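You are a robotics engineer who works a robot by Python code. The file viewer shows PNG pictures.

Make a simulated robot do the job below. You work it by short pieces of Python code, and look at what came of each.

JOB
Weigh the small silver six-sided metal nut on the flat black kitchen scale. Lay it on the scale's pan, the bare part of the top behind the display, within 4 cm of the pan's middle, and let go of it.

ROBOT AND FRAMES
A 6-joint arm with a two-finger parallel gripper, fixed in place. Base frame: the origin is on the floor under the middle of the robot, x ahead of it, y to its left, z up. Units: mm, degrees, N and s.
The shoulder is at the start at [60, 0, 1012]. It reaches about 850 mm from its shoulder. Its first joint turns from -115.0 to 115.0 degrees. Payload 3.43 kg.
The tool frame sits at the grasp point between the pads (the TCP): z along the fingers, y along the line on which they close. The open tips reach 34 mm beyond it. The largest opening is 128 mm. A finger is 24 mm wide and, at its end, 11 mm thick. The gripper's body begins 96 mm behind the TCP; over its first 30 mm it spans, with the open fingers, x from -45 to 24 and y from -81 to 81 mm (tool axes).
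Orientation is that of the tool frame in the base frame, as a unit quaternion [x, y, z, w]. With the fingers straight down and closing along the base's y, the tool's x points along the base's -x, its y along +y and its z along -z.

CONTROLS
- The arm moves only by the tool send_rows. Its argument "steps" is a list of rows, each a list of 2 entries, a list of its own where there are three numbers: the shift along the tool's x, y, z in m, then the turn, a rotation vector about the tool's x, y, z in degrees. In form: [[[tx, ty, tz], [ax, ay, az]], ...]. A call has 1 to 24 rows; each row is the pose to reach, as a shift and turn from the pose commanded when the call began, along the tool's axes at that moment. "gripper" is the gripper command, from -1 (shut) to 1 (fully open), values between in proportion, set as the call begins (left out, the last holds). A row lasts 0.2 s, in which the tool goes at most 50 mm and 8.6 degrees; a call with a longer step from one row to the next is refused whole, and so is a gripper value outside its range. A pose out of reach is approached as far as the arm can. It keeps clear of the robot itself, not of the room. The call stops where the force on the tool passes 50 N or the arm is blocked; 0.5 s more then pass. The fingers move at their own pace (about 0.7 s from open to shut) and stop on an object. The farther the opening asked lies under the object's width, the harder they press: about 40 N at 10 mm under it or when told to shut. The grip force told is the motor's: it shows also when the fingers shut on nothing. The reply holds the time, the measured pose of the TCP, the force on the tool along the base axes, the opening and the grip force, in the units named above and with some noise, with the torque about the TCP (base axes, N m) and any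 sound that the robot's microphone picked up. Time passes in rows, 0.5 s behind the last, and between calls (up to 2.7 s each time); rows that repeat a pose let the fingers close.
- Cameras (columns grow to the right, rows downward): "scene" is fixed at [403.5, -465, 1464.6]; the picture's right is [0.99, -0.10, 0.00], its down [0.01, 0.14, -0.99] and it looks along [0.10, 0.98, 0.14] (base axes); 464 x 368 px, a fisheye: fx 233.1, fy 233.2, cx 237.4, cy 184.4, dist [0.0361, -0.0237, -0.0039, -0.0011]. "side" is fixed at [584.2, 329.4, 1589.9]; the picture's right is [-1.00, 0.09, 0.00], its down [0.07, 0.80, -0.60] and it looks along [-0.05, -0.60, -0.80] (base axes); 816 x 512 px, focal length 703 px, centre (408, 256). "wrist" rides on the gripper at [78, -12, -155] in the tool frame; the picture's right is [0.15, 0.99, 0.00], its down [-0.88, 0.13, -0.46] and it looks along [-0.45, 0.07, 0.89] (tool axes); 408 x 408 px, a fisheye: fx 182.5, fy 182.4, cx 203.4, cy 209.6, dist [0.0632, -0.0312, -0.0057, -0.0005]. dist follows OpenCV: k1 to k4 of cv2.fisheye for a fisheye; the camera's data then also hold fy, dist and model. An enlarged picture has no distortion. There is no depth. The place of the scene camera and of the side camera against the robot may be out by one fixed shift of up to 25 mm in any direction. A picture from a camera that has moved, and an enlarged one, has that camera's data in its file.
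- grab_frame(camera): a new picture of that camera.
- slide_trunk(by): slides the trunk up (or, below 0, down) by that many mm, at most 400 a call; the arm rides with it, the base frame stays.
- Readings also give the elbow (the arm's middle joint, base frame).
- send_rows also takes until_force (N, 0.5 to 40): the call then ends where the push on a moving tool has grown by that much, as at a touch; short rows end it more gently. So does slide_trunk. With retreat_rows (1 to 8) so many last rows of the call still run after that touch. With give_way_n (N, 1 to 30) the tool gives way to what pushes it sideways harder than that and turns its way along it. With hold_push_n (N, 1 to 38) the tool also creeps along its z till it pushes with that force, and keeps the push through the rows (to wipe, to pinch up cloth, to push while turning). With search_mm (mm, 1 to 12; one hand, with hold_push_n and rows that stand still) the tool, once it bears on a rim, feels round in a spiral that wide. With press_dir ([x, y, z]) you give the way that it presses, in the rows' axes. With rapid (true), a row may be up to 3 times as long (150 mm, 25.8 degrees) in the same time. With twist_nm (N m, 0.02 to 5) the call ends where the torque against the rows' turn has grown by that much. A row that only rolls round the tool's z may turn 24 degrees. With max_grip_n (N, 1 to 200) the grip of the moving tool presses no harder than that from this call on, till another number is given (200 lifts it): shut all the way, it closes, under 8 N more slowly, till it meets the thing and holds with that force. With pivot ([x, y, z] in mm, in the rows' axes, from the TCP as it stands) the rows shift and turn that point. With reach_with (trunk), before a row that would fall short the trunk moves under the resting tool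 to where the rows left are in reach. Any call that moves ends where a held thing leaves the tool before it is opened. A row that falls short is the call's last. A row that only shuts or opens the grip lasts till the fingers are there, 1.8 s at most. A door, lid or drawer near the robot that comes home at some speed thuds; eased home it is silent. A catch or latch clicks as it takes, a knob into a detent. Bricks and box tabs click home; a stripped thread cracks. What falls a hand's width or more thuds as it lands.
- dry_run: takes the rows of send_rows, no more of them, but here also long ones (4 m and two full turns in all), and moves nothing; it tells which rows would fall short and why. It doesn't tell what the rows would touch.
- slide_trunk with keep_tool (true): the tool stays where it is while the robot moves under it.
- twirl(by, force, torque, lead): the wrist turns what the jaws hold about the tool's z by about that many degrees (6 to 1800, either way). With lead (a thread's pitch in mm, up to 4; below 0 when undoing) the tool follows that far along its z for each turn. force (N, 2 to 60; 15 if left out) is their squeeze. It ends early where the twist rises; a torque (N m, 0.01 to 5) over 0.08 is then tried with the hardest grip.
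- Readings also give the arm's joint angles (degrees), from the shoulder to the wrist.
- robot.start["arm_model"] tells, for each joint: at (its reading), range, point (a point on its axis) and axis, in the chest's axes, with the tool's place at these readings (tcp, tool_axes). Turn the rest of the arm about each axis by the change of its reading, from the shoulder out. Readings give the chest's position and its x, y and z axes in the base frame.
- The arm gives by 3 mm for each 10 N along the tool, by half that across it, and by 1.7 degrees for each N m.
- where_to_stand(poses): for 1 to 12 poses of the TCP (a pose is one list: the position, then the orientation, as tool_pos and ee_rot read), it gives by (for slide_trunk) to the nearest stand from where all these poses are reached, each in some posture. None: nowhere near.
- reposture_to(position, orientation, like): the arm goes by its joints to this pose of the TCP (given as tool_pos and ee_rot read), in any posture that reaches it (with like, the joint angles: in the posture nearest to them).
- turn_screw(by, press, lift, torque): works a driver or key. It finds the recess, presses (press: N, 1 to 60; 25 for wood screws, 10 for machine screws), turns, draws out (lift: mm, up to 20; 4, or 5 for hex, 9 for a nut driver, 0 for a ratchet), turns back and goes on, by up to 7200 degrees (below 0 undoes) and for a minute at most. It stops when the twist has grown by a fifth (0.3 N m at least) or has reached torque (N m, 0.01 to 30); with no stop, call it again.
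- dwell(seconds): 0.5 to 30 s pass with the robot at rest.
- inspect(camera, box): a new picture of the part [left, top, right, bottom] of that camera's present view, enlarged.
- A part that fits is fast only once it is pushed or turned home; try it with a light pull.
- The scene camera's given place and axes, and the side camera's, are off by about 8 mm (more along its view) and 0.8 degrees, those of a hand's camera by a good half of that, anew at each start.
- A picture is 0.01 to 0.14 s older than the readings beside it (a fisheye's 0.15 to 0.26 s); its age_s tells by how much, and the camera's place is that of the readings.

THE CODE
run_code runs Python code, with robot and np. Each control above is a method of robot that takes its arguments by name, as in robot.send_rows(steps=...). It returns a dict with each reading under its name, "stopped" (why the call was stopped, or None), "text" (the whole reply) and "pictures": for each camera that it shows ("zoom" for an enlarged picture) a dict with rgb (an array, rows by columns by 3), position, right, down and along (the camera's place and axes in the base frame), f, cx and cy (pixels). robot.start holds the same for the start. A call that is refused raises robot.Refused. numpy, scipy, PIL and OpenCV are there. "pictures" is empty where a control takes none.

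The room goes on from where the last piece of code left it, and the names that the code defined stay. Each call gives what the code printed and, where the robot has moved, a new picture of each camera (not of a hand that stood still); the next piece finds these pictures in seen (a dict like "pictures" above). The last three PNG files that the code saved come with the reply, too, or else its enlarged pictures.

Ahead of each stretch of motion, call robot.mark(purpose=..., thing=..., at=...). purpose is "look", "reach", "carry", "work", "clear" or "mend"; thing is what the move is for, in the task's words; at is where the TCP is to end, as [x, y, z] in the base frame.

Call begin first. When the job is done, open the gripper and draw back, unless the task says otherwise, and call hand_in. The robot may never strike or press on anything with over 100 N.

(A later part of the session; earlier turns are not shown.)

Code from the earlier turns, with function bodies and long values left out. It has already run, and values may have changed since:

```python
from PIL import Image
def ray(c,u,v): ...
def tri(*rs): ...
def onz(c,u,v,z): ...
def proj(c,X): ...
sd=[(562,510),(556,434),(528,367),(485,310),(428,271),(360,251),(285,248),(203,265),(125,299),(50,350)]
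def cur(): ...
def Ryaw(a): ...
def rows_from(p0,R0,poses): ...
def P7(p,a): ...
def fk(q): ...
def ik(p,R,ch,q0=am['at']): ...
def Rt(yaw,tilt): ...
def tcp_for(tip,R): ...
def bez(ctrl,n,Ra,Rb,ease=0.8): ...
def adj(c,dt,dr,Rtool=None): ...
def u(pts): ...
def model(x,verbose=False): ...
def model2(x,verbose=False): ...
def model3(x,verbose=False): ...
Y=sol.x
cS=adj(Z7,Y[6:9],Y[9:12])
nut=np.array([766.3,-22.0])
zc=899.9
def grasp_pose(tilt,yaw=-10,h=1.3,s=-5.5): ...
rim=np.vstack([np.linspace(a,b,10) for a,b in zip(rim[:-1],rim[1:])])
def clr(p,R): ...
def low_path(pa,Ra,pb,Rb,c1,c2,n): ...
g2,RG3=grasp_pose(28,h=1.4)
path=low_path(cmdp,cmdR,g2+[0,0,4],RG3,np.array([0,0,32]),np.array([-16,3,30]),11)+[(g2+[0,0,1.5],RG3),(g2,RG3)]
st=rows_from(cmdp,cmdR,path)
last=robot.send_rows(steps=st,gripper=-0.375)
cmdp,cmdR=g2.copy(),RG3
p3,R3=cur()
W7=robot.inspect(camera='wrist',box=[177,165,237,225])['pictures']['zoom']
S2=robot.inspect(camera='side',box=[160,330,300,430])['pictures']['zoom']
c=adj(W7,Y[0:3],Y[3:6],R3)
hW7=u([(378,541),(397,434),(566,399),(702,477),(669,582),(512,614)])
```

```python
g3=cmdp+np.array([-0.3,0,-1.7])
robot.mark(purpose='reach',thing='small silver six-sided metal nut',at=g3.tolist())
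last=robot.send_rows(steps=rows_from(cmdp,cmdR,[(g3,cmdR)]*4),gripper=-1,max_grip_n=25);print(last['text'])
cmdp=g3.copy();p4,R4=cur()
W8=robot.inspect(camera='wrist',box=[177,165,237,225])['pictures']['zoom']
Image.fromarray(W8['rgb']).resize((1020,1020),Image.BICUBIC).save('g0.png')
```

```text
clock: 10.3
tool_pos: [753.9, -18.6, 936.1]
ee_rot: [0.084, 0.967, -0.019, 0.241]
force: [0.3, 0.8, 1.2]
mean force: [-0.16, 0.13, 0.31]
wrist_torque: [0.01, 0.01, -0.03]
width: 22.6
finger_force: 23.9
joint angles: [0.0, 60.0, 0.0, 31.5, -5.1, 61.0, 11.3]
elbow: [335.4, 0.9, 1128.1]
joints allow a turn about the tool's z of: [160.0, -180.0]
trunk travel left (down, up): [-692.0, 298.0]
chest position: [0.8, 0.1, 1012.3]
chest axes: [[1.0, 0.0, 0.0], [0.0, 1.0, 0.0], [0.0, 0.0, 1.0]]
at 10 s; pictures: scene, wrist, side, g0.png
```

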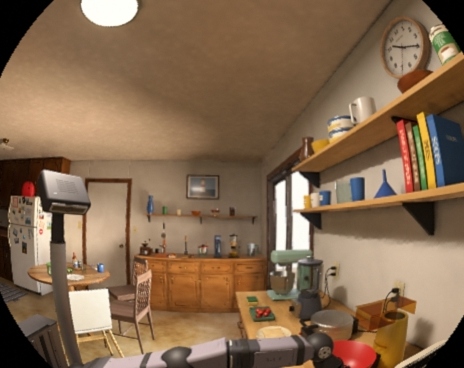

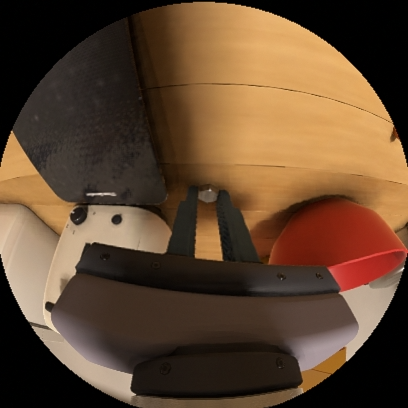

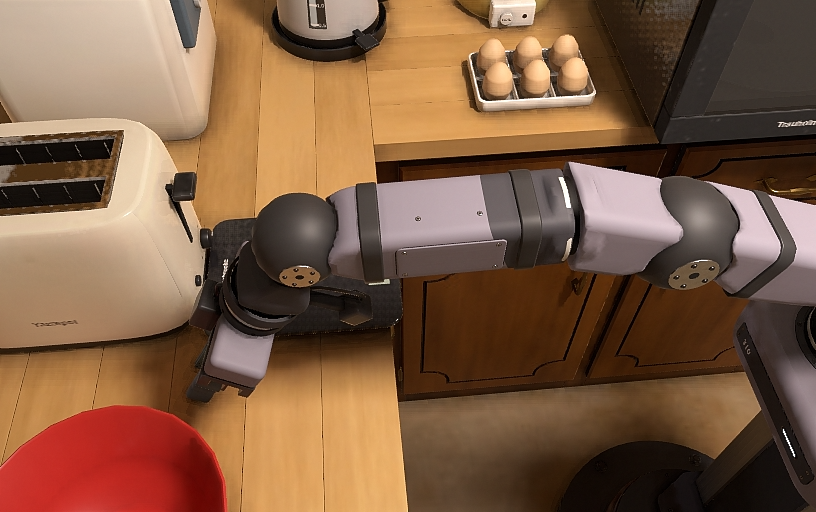

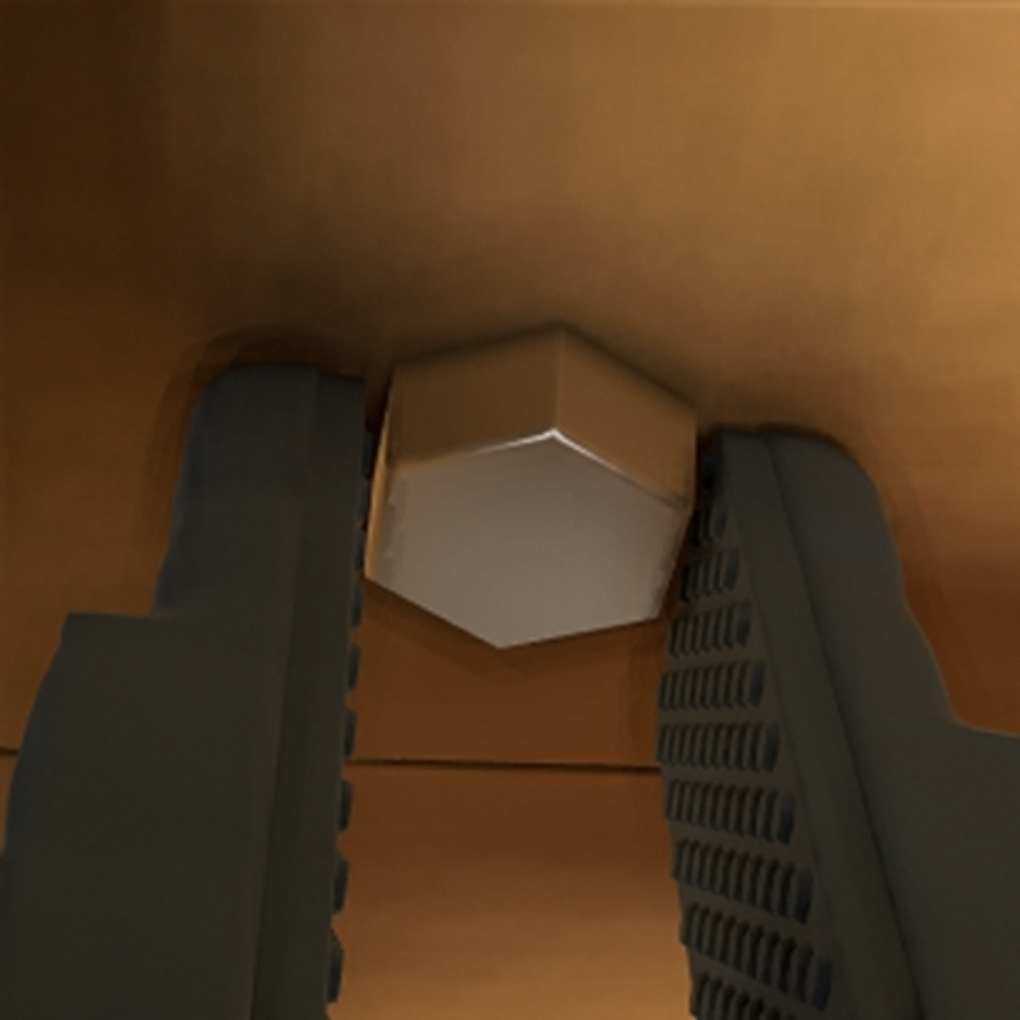

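```python
nut_now=np.array([763.5,-20.3]);pan=np.array([681.0,-150.5])
pl=np.r_[cmdp[:2]+pan-nut_now,cmdp[2]+18.3]
pre=pl+[0,0,8]
path=bez([cmdp,cmdp+[-6,0,72],pre+[8,12,42],pre],13,cmdR,cmdR)
for p,_ in path:print(np.round(p+cmdR.apply([12,0,34])))
st=rows_from(cmdp,cmdR,path)
d=robot.dry_run(steps=st)['text'];print(d)
if 'every row is in reach' in d:
    robot.mark(purpose='carry',thing='small silver six-sided metal nut',at=pl.tolist())
    last=robot.send_rows(steps=st);print(last['text']);print(pre)
    cmdp=pre.copy();p5,R5=cur()
    W9=robot.inspect(camera='wrist',box=[177,165,237,225])['pictures']['zoom']
    Image.fromarray(W9['rgb']).resize((1020,1020),Image.BICUBIC).save('g0.png')
    W10=robot.inspect(camera='wrist',box=[110,80,300,270])['pictures']['zoom']
    Image.fromarray(W10['rgb']).resize((1020,1020),Image.BICUBIC).save('g1.png')
```

```text
[760. -21. 905.]
[758. -23. 915.]
[754. -28. 927.]
[747. -38. 939.]
[738. -52. 948.]
[728. -69. 953.]
[717. -86. 956.]
[ 707. -104.  955.]
[ 697. -120.  952.]
[ 689. -133.  946.]
[ 683. -144.  939.]
[ 679. -149.  931.]
[ 678. -151.  926.]
every row is in reach
clock: 13.2
tool_pos: [671.5, -148.8, 963.0]
ee_rot: [0.084, 0.967, -0.019, 0.241]
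force: [0.1, -0.8, -0.4]
wrist_torque: [0.02, -0.04, -0.03]
width: 22.6
finger_force: 23.6
joint angles: [14.7, 37.8, 0.0, 66.6, 3.3, 47.8, -6.4]
elbow: [260.7, -54.1, 1224.0]
joints allow a turn about the tool's z of: [180.0, -160.0]
trunk travel left (down, up): [-692.0, 298.0]
chest position: [0.8, 0.1, 1012.3]
chest axes: [[1.0, 0.0, 0.0], [0.0, 1.0, 0.0], [0.0, 0.0, 1.0]]
[ 672.79842699 -150.31302394  961.55387691]
at 13 s; pictures: scene, wrist, side, g0.png, g1.png
```

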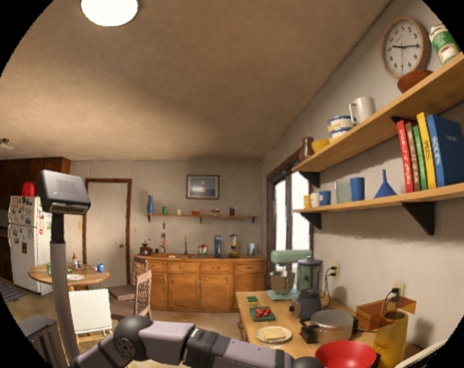

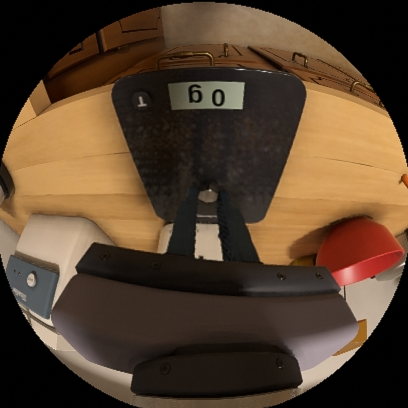

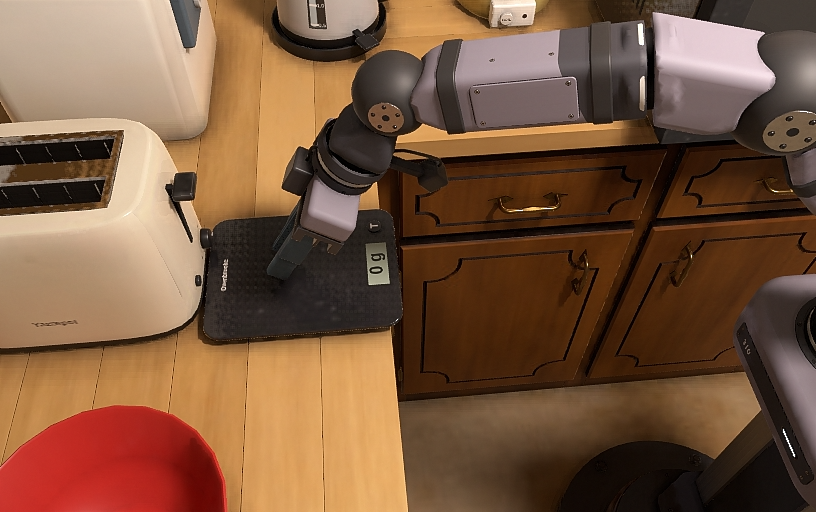

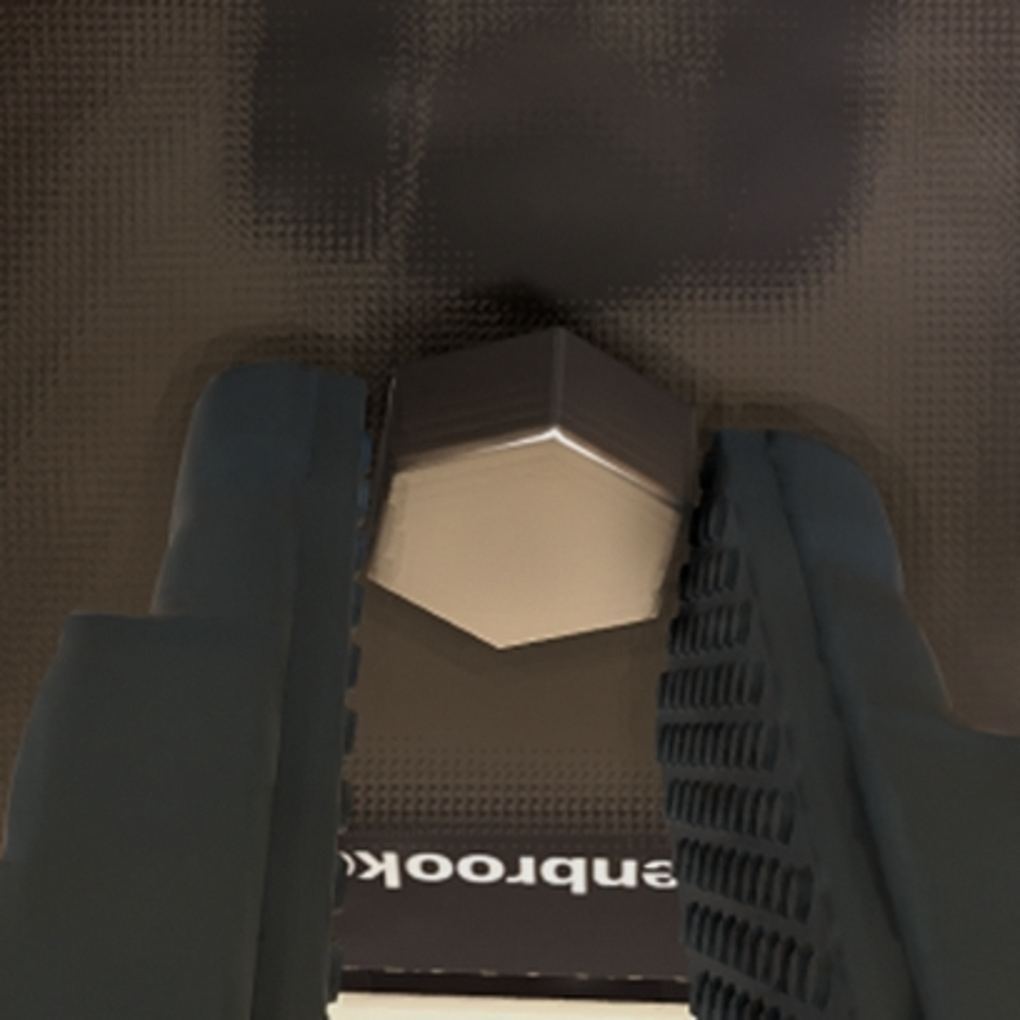

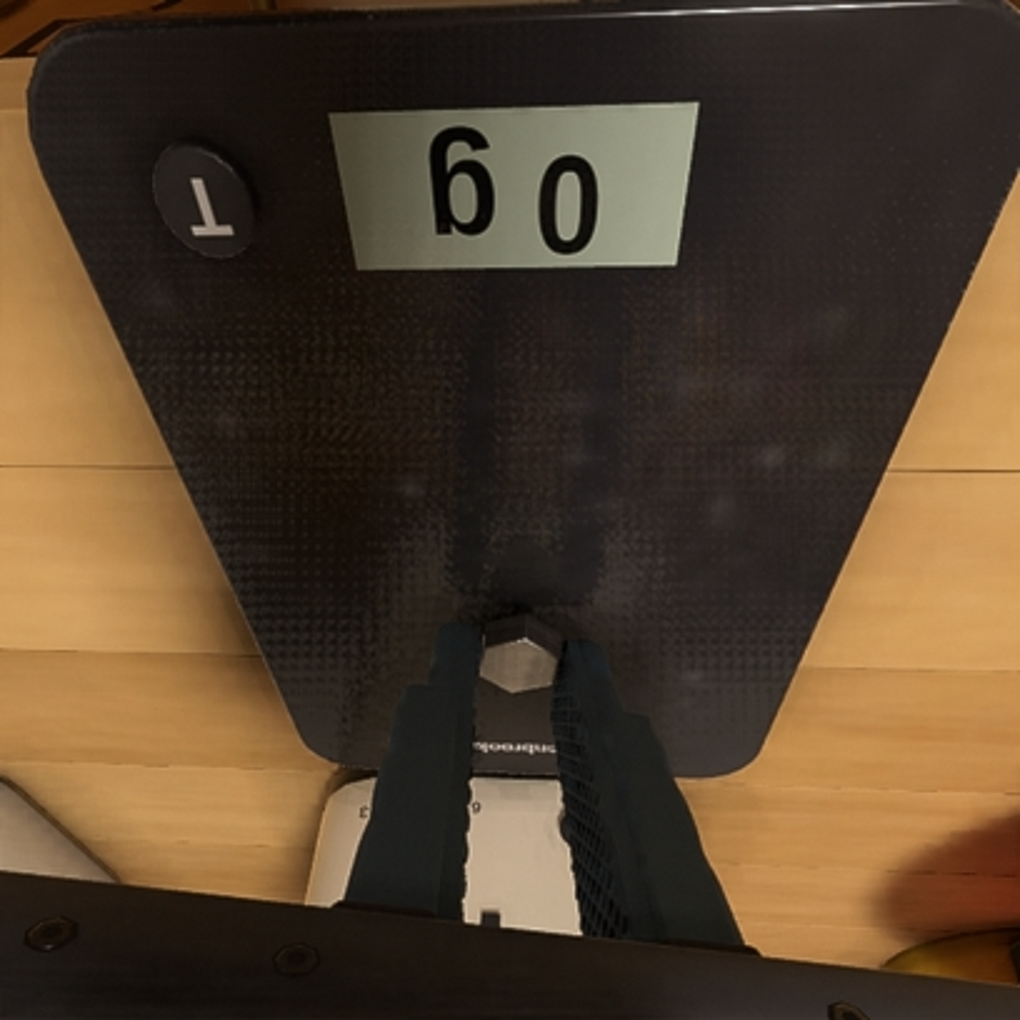

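```python
dz=[3,5.5,7,8,9,10,11,12,13]
robot.mark(purpose='carry',thing='small silver six-sided metal nut',at=pl.tolist())
last=robot.send_rows(steps=rows_from(cmdp,cmdR,[(cmdp-[0,0,d],cmdR) for d in dz]),until_force=2);print(last['text'])
W11=robot.inspect(camera='wrist',box=[110,80,300,270])['pictures']['zoom']
Image.fromarray(W11['rgb']).resize((1020,1020),Image.BICUBIC).save('g1.png')
```

```text
clock: 15.1
tool_pos: [673.8, -150.1, 954.2]
ee_rot: [0.084, 0.967, -0.019, 0.241]
force: [-0.2, 0.4, 0.8]
wrist_torque: [0.02, -0.01, 0.04]
width: 22.6
finger_force: 23.3
joint angles: [14.7, 38.4, 0.0, 67.2, 3.4, 46.6, -6.5]
elbow: [265.6, -54.4, 1221.1]
joints allow a turn about the tool's z of: [180.0, -160.0]
trunk travel left (down, up): [-692.0, 298.0]
chest position: [0.7, 0.1, 1012.3]
chest axes: [[1.0, 0.0, 0.0001], [0.0, 1.0, 0.0], [-0.0001, 0.0, 1.0]]
stopped in row 7: the force on the tool changed by as much as was asked; the commanded pose now lies on the row's line, as far along as the tool got
at 15 s; pictures: scene, wrist, side, g1.png
```

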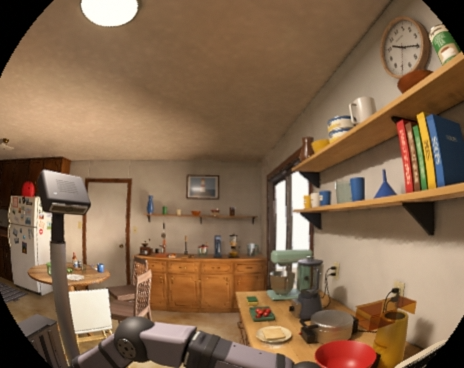

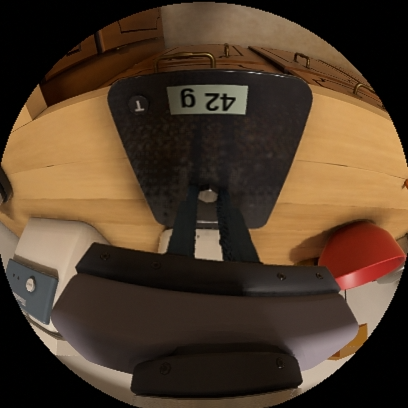

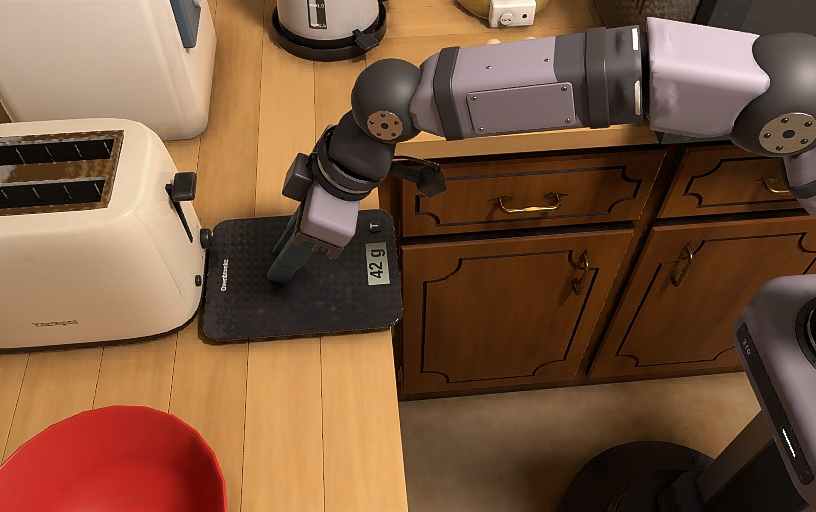

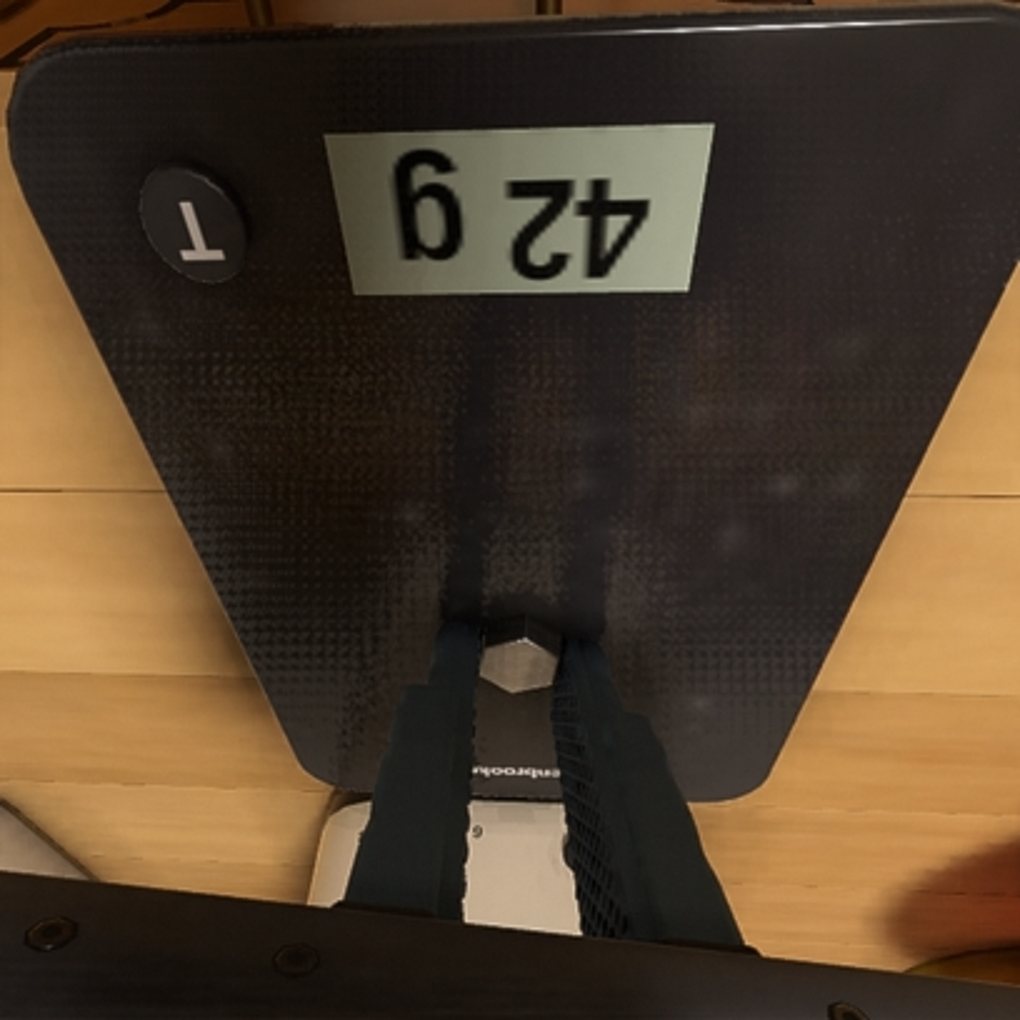

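```python
cmdp=np.array([cmdp[0],cmdp[1],954.0]);zh=cmdR.apply([0,0,1])
end=cmdp-140*zh+[0,0,15]
path=[(cmdp,cmdR)]*3+bez([cmdp,cmdp+[-8,1,50],end],8,cmdR,cmdR)
robot.mark(purpose='clear',thing='small silver six-sided metal nut',at=end.tolist())
last=robot.send_rows(steps=rows_from(cmdp,cmdR,path),gripper=1);print(last['text'])
cmdp=end.copy()
F1=robot.inspect(camera='side',box=[180,190,420,360])['pictures']['zoom']
Image.fromarray(F1['rgb']).save('f0.png')
F2=robot.inspect(camera='wrist',box=[135,95,285,245])['pictures']['zoom']
Image.fromarray(F2['rgb']).resize((1020,1020),Image.BICUBIC).save('f1.png')
```

```text
clock: 18.3
tool_pos: [608.1, -137.9, 1092.7]
ee_rot: [0.084, 0.967, -0.019, 0.241]
force: [-0.1, 0.6, 0.2]
wrist_torque: [-0.02, -0.01, 0.02]
width: 127.8
finger_force: 0.1
joint angles: [15.2, 22.2, 0.0, 66.8, 3.0, 63.0, -6.0]
elbow: [199.8, -35.8, 1273.4]
joints allow a turn about the tool's z of: [170.0, -160.0]
trunk travel left (down, up): [-692.0, 298.0]
chest position: [0.7, 0.1, 1012.3]
chest axes: [[1.0, 0.0, 0.0001], [0.0, 1.0, 0.0], [-0.0001, 0.0, 1.0]]
at 18 s; pictures: scene, wrist, side, f0.png, f1.png
```

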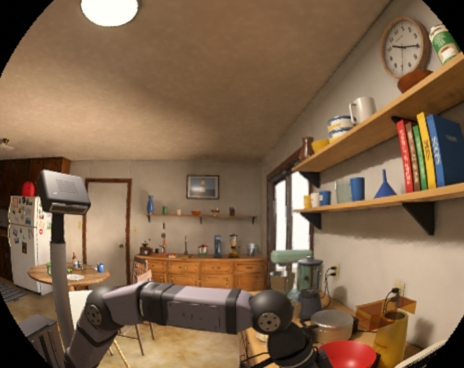

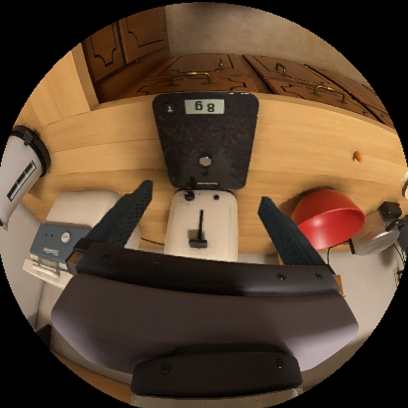

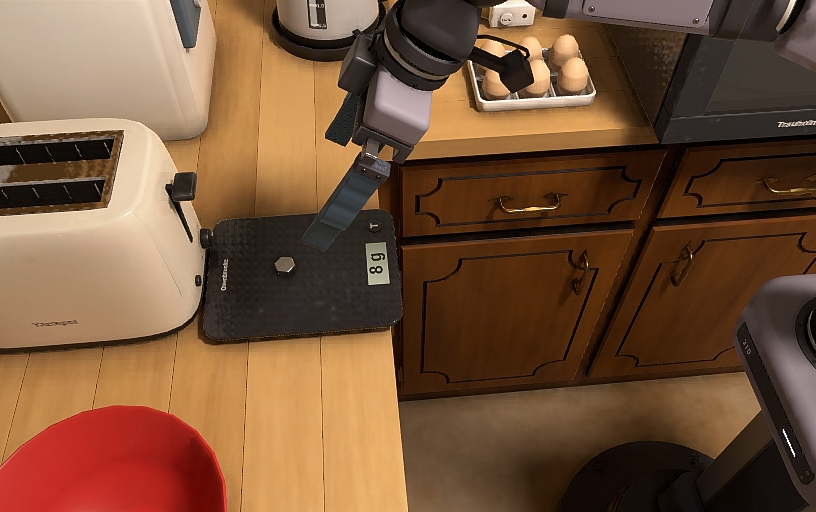

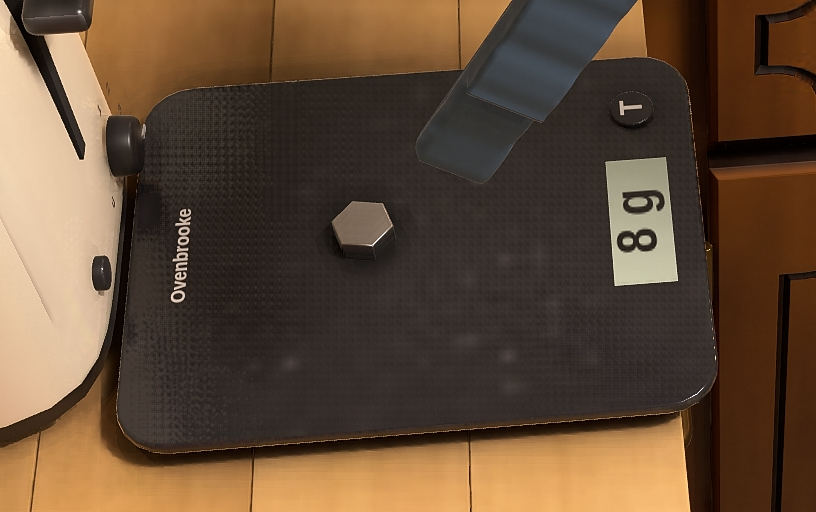

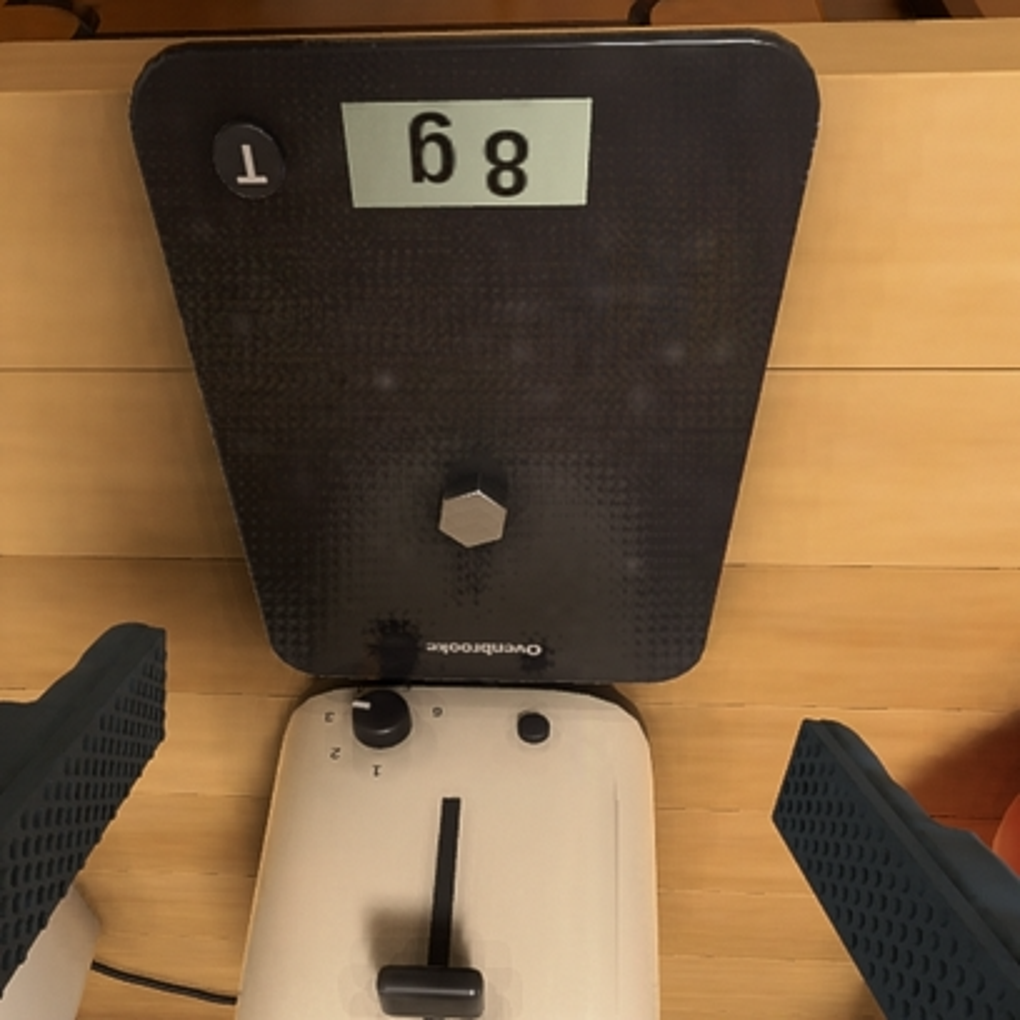

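```python
c=adj(F1,Y[6:9],Y[9:12]);zs=Y[20]
n=onz(c,362,223.5,zs+9.4)
back=onz(c,131,265,zs)[0];front=onz(c,610,223,zs)[0];yl=onz(c,400,75,zs)[1];yr=onz(c,400,433,zs)[1]
mid=np.array([(back+front)/2,(yl+yr)/2]);print(n,mid,np.linalg.norm(n[:2]-mid))
```

```text
[ 683.99290043 -152.59375797  926.05953345] [ 681.39021324 -148.87429253] 4.539647977229212
at 18 s; pictures: none, as the robot has not moved
```

Request:
hand_in()

```text
Handed in.
```

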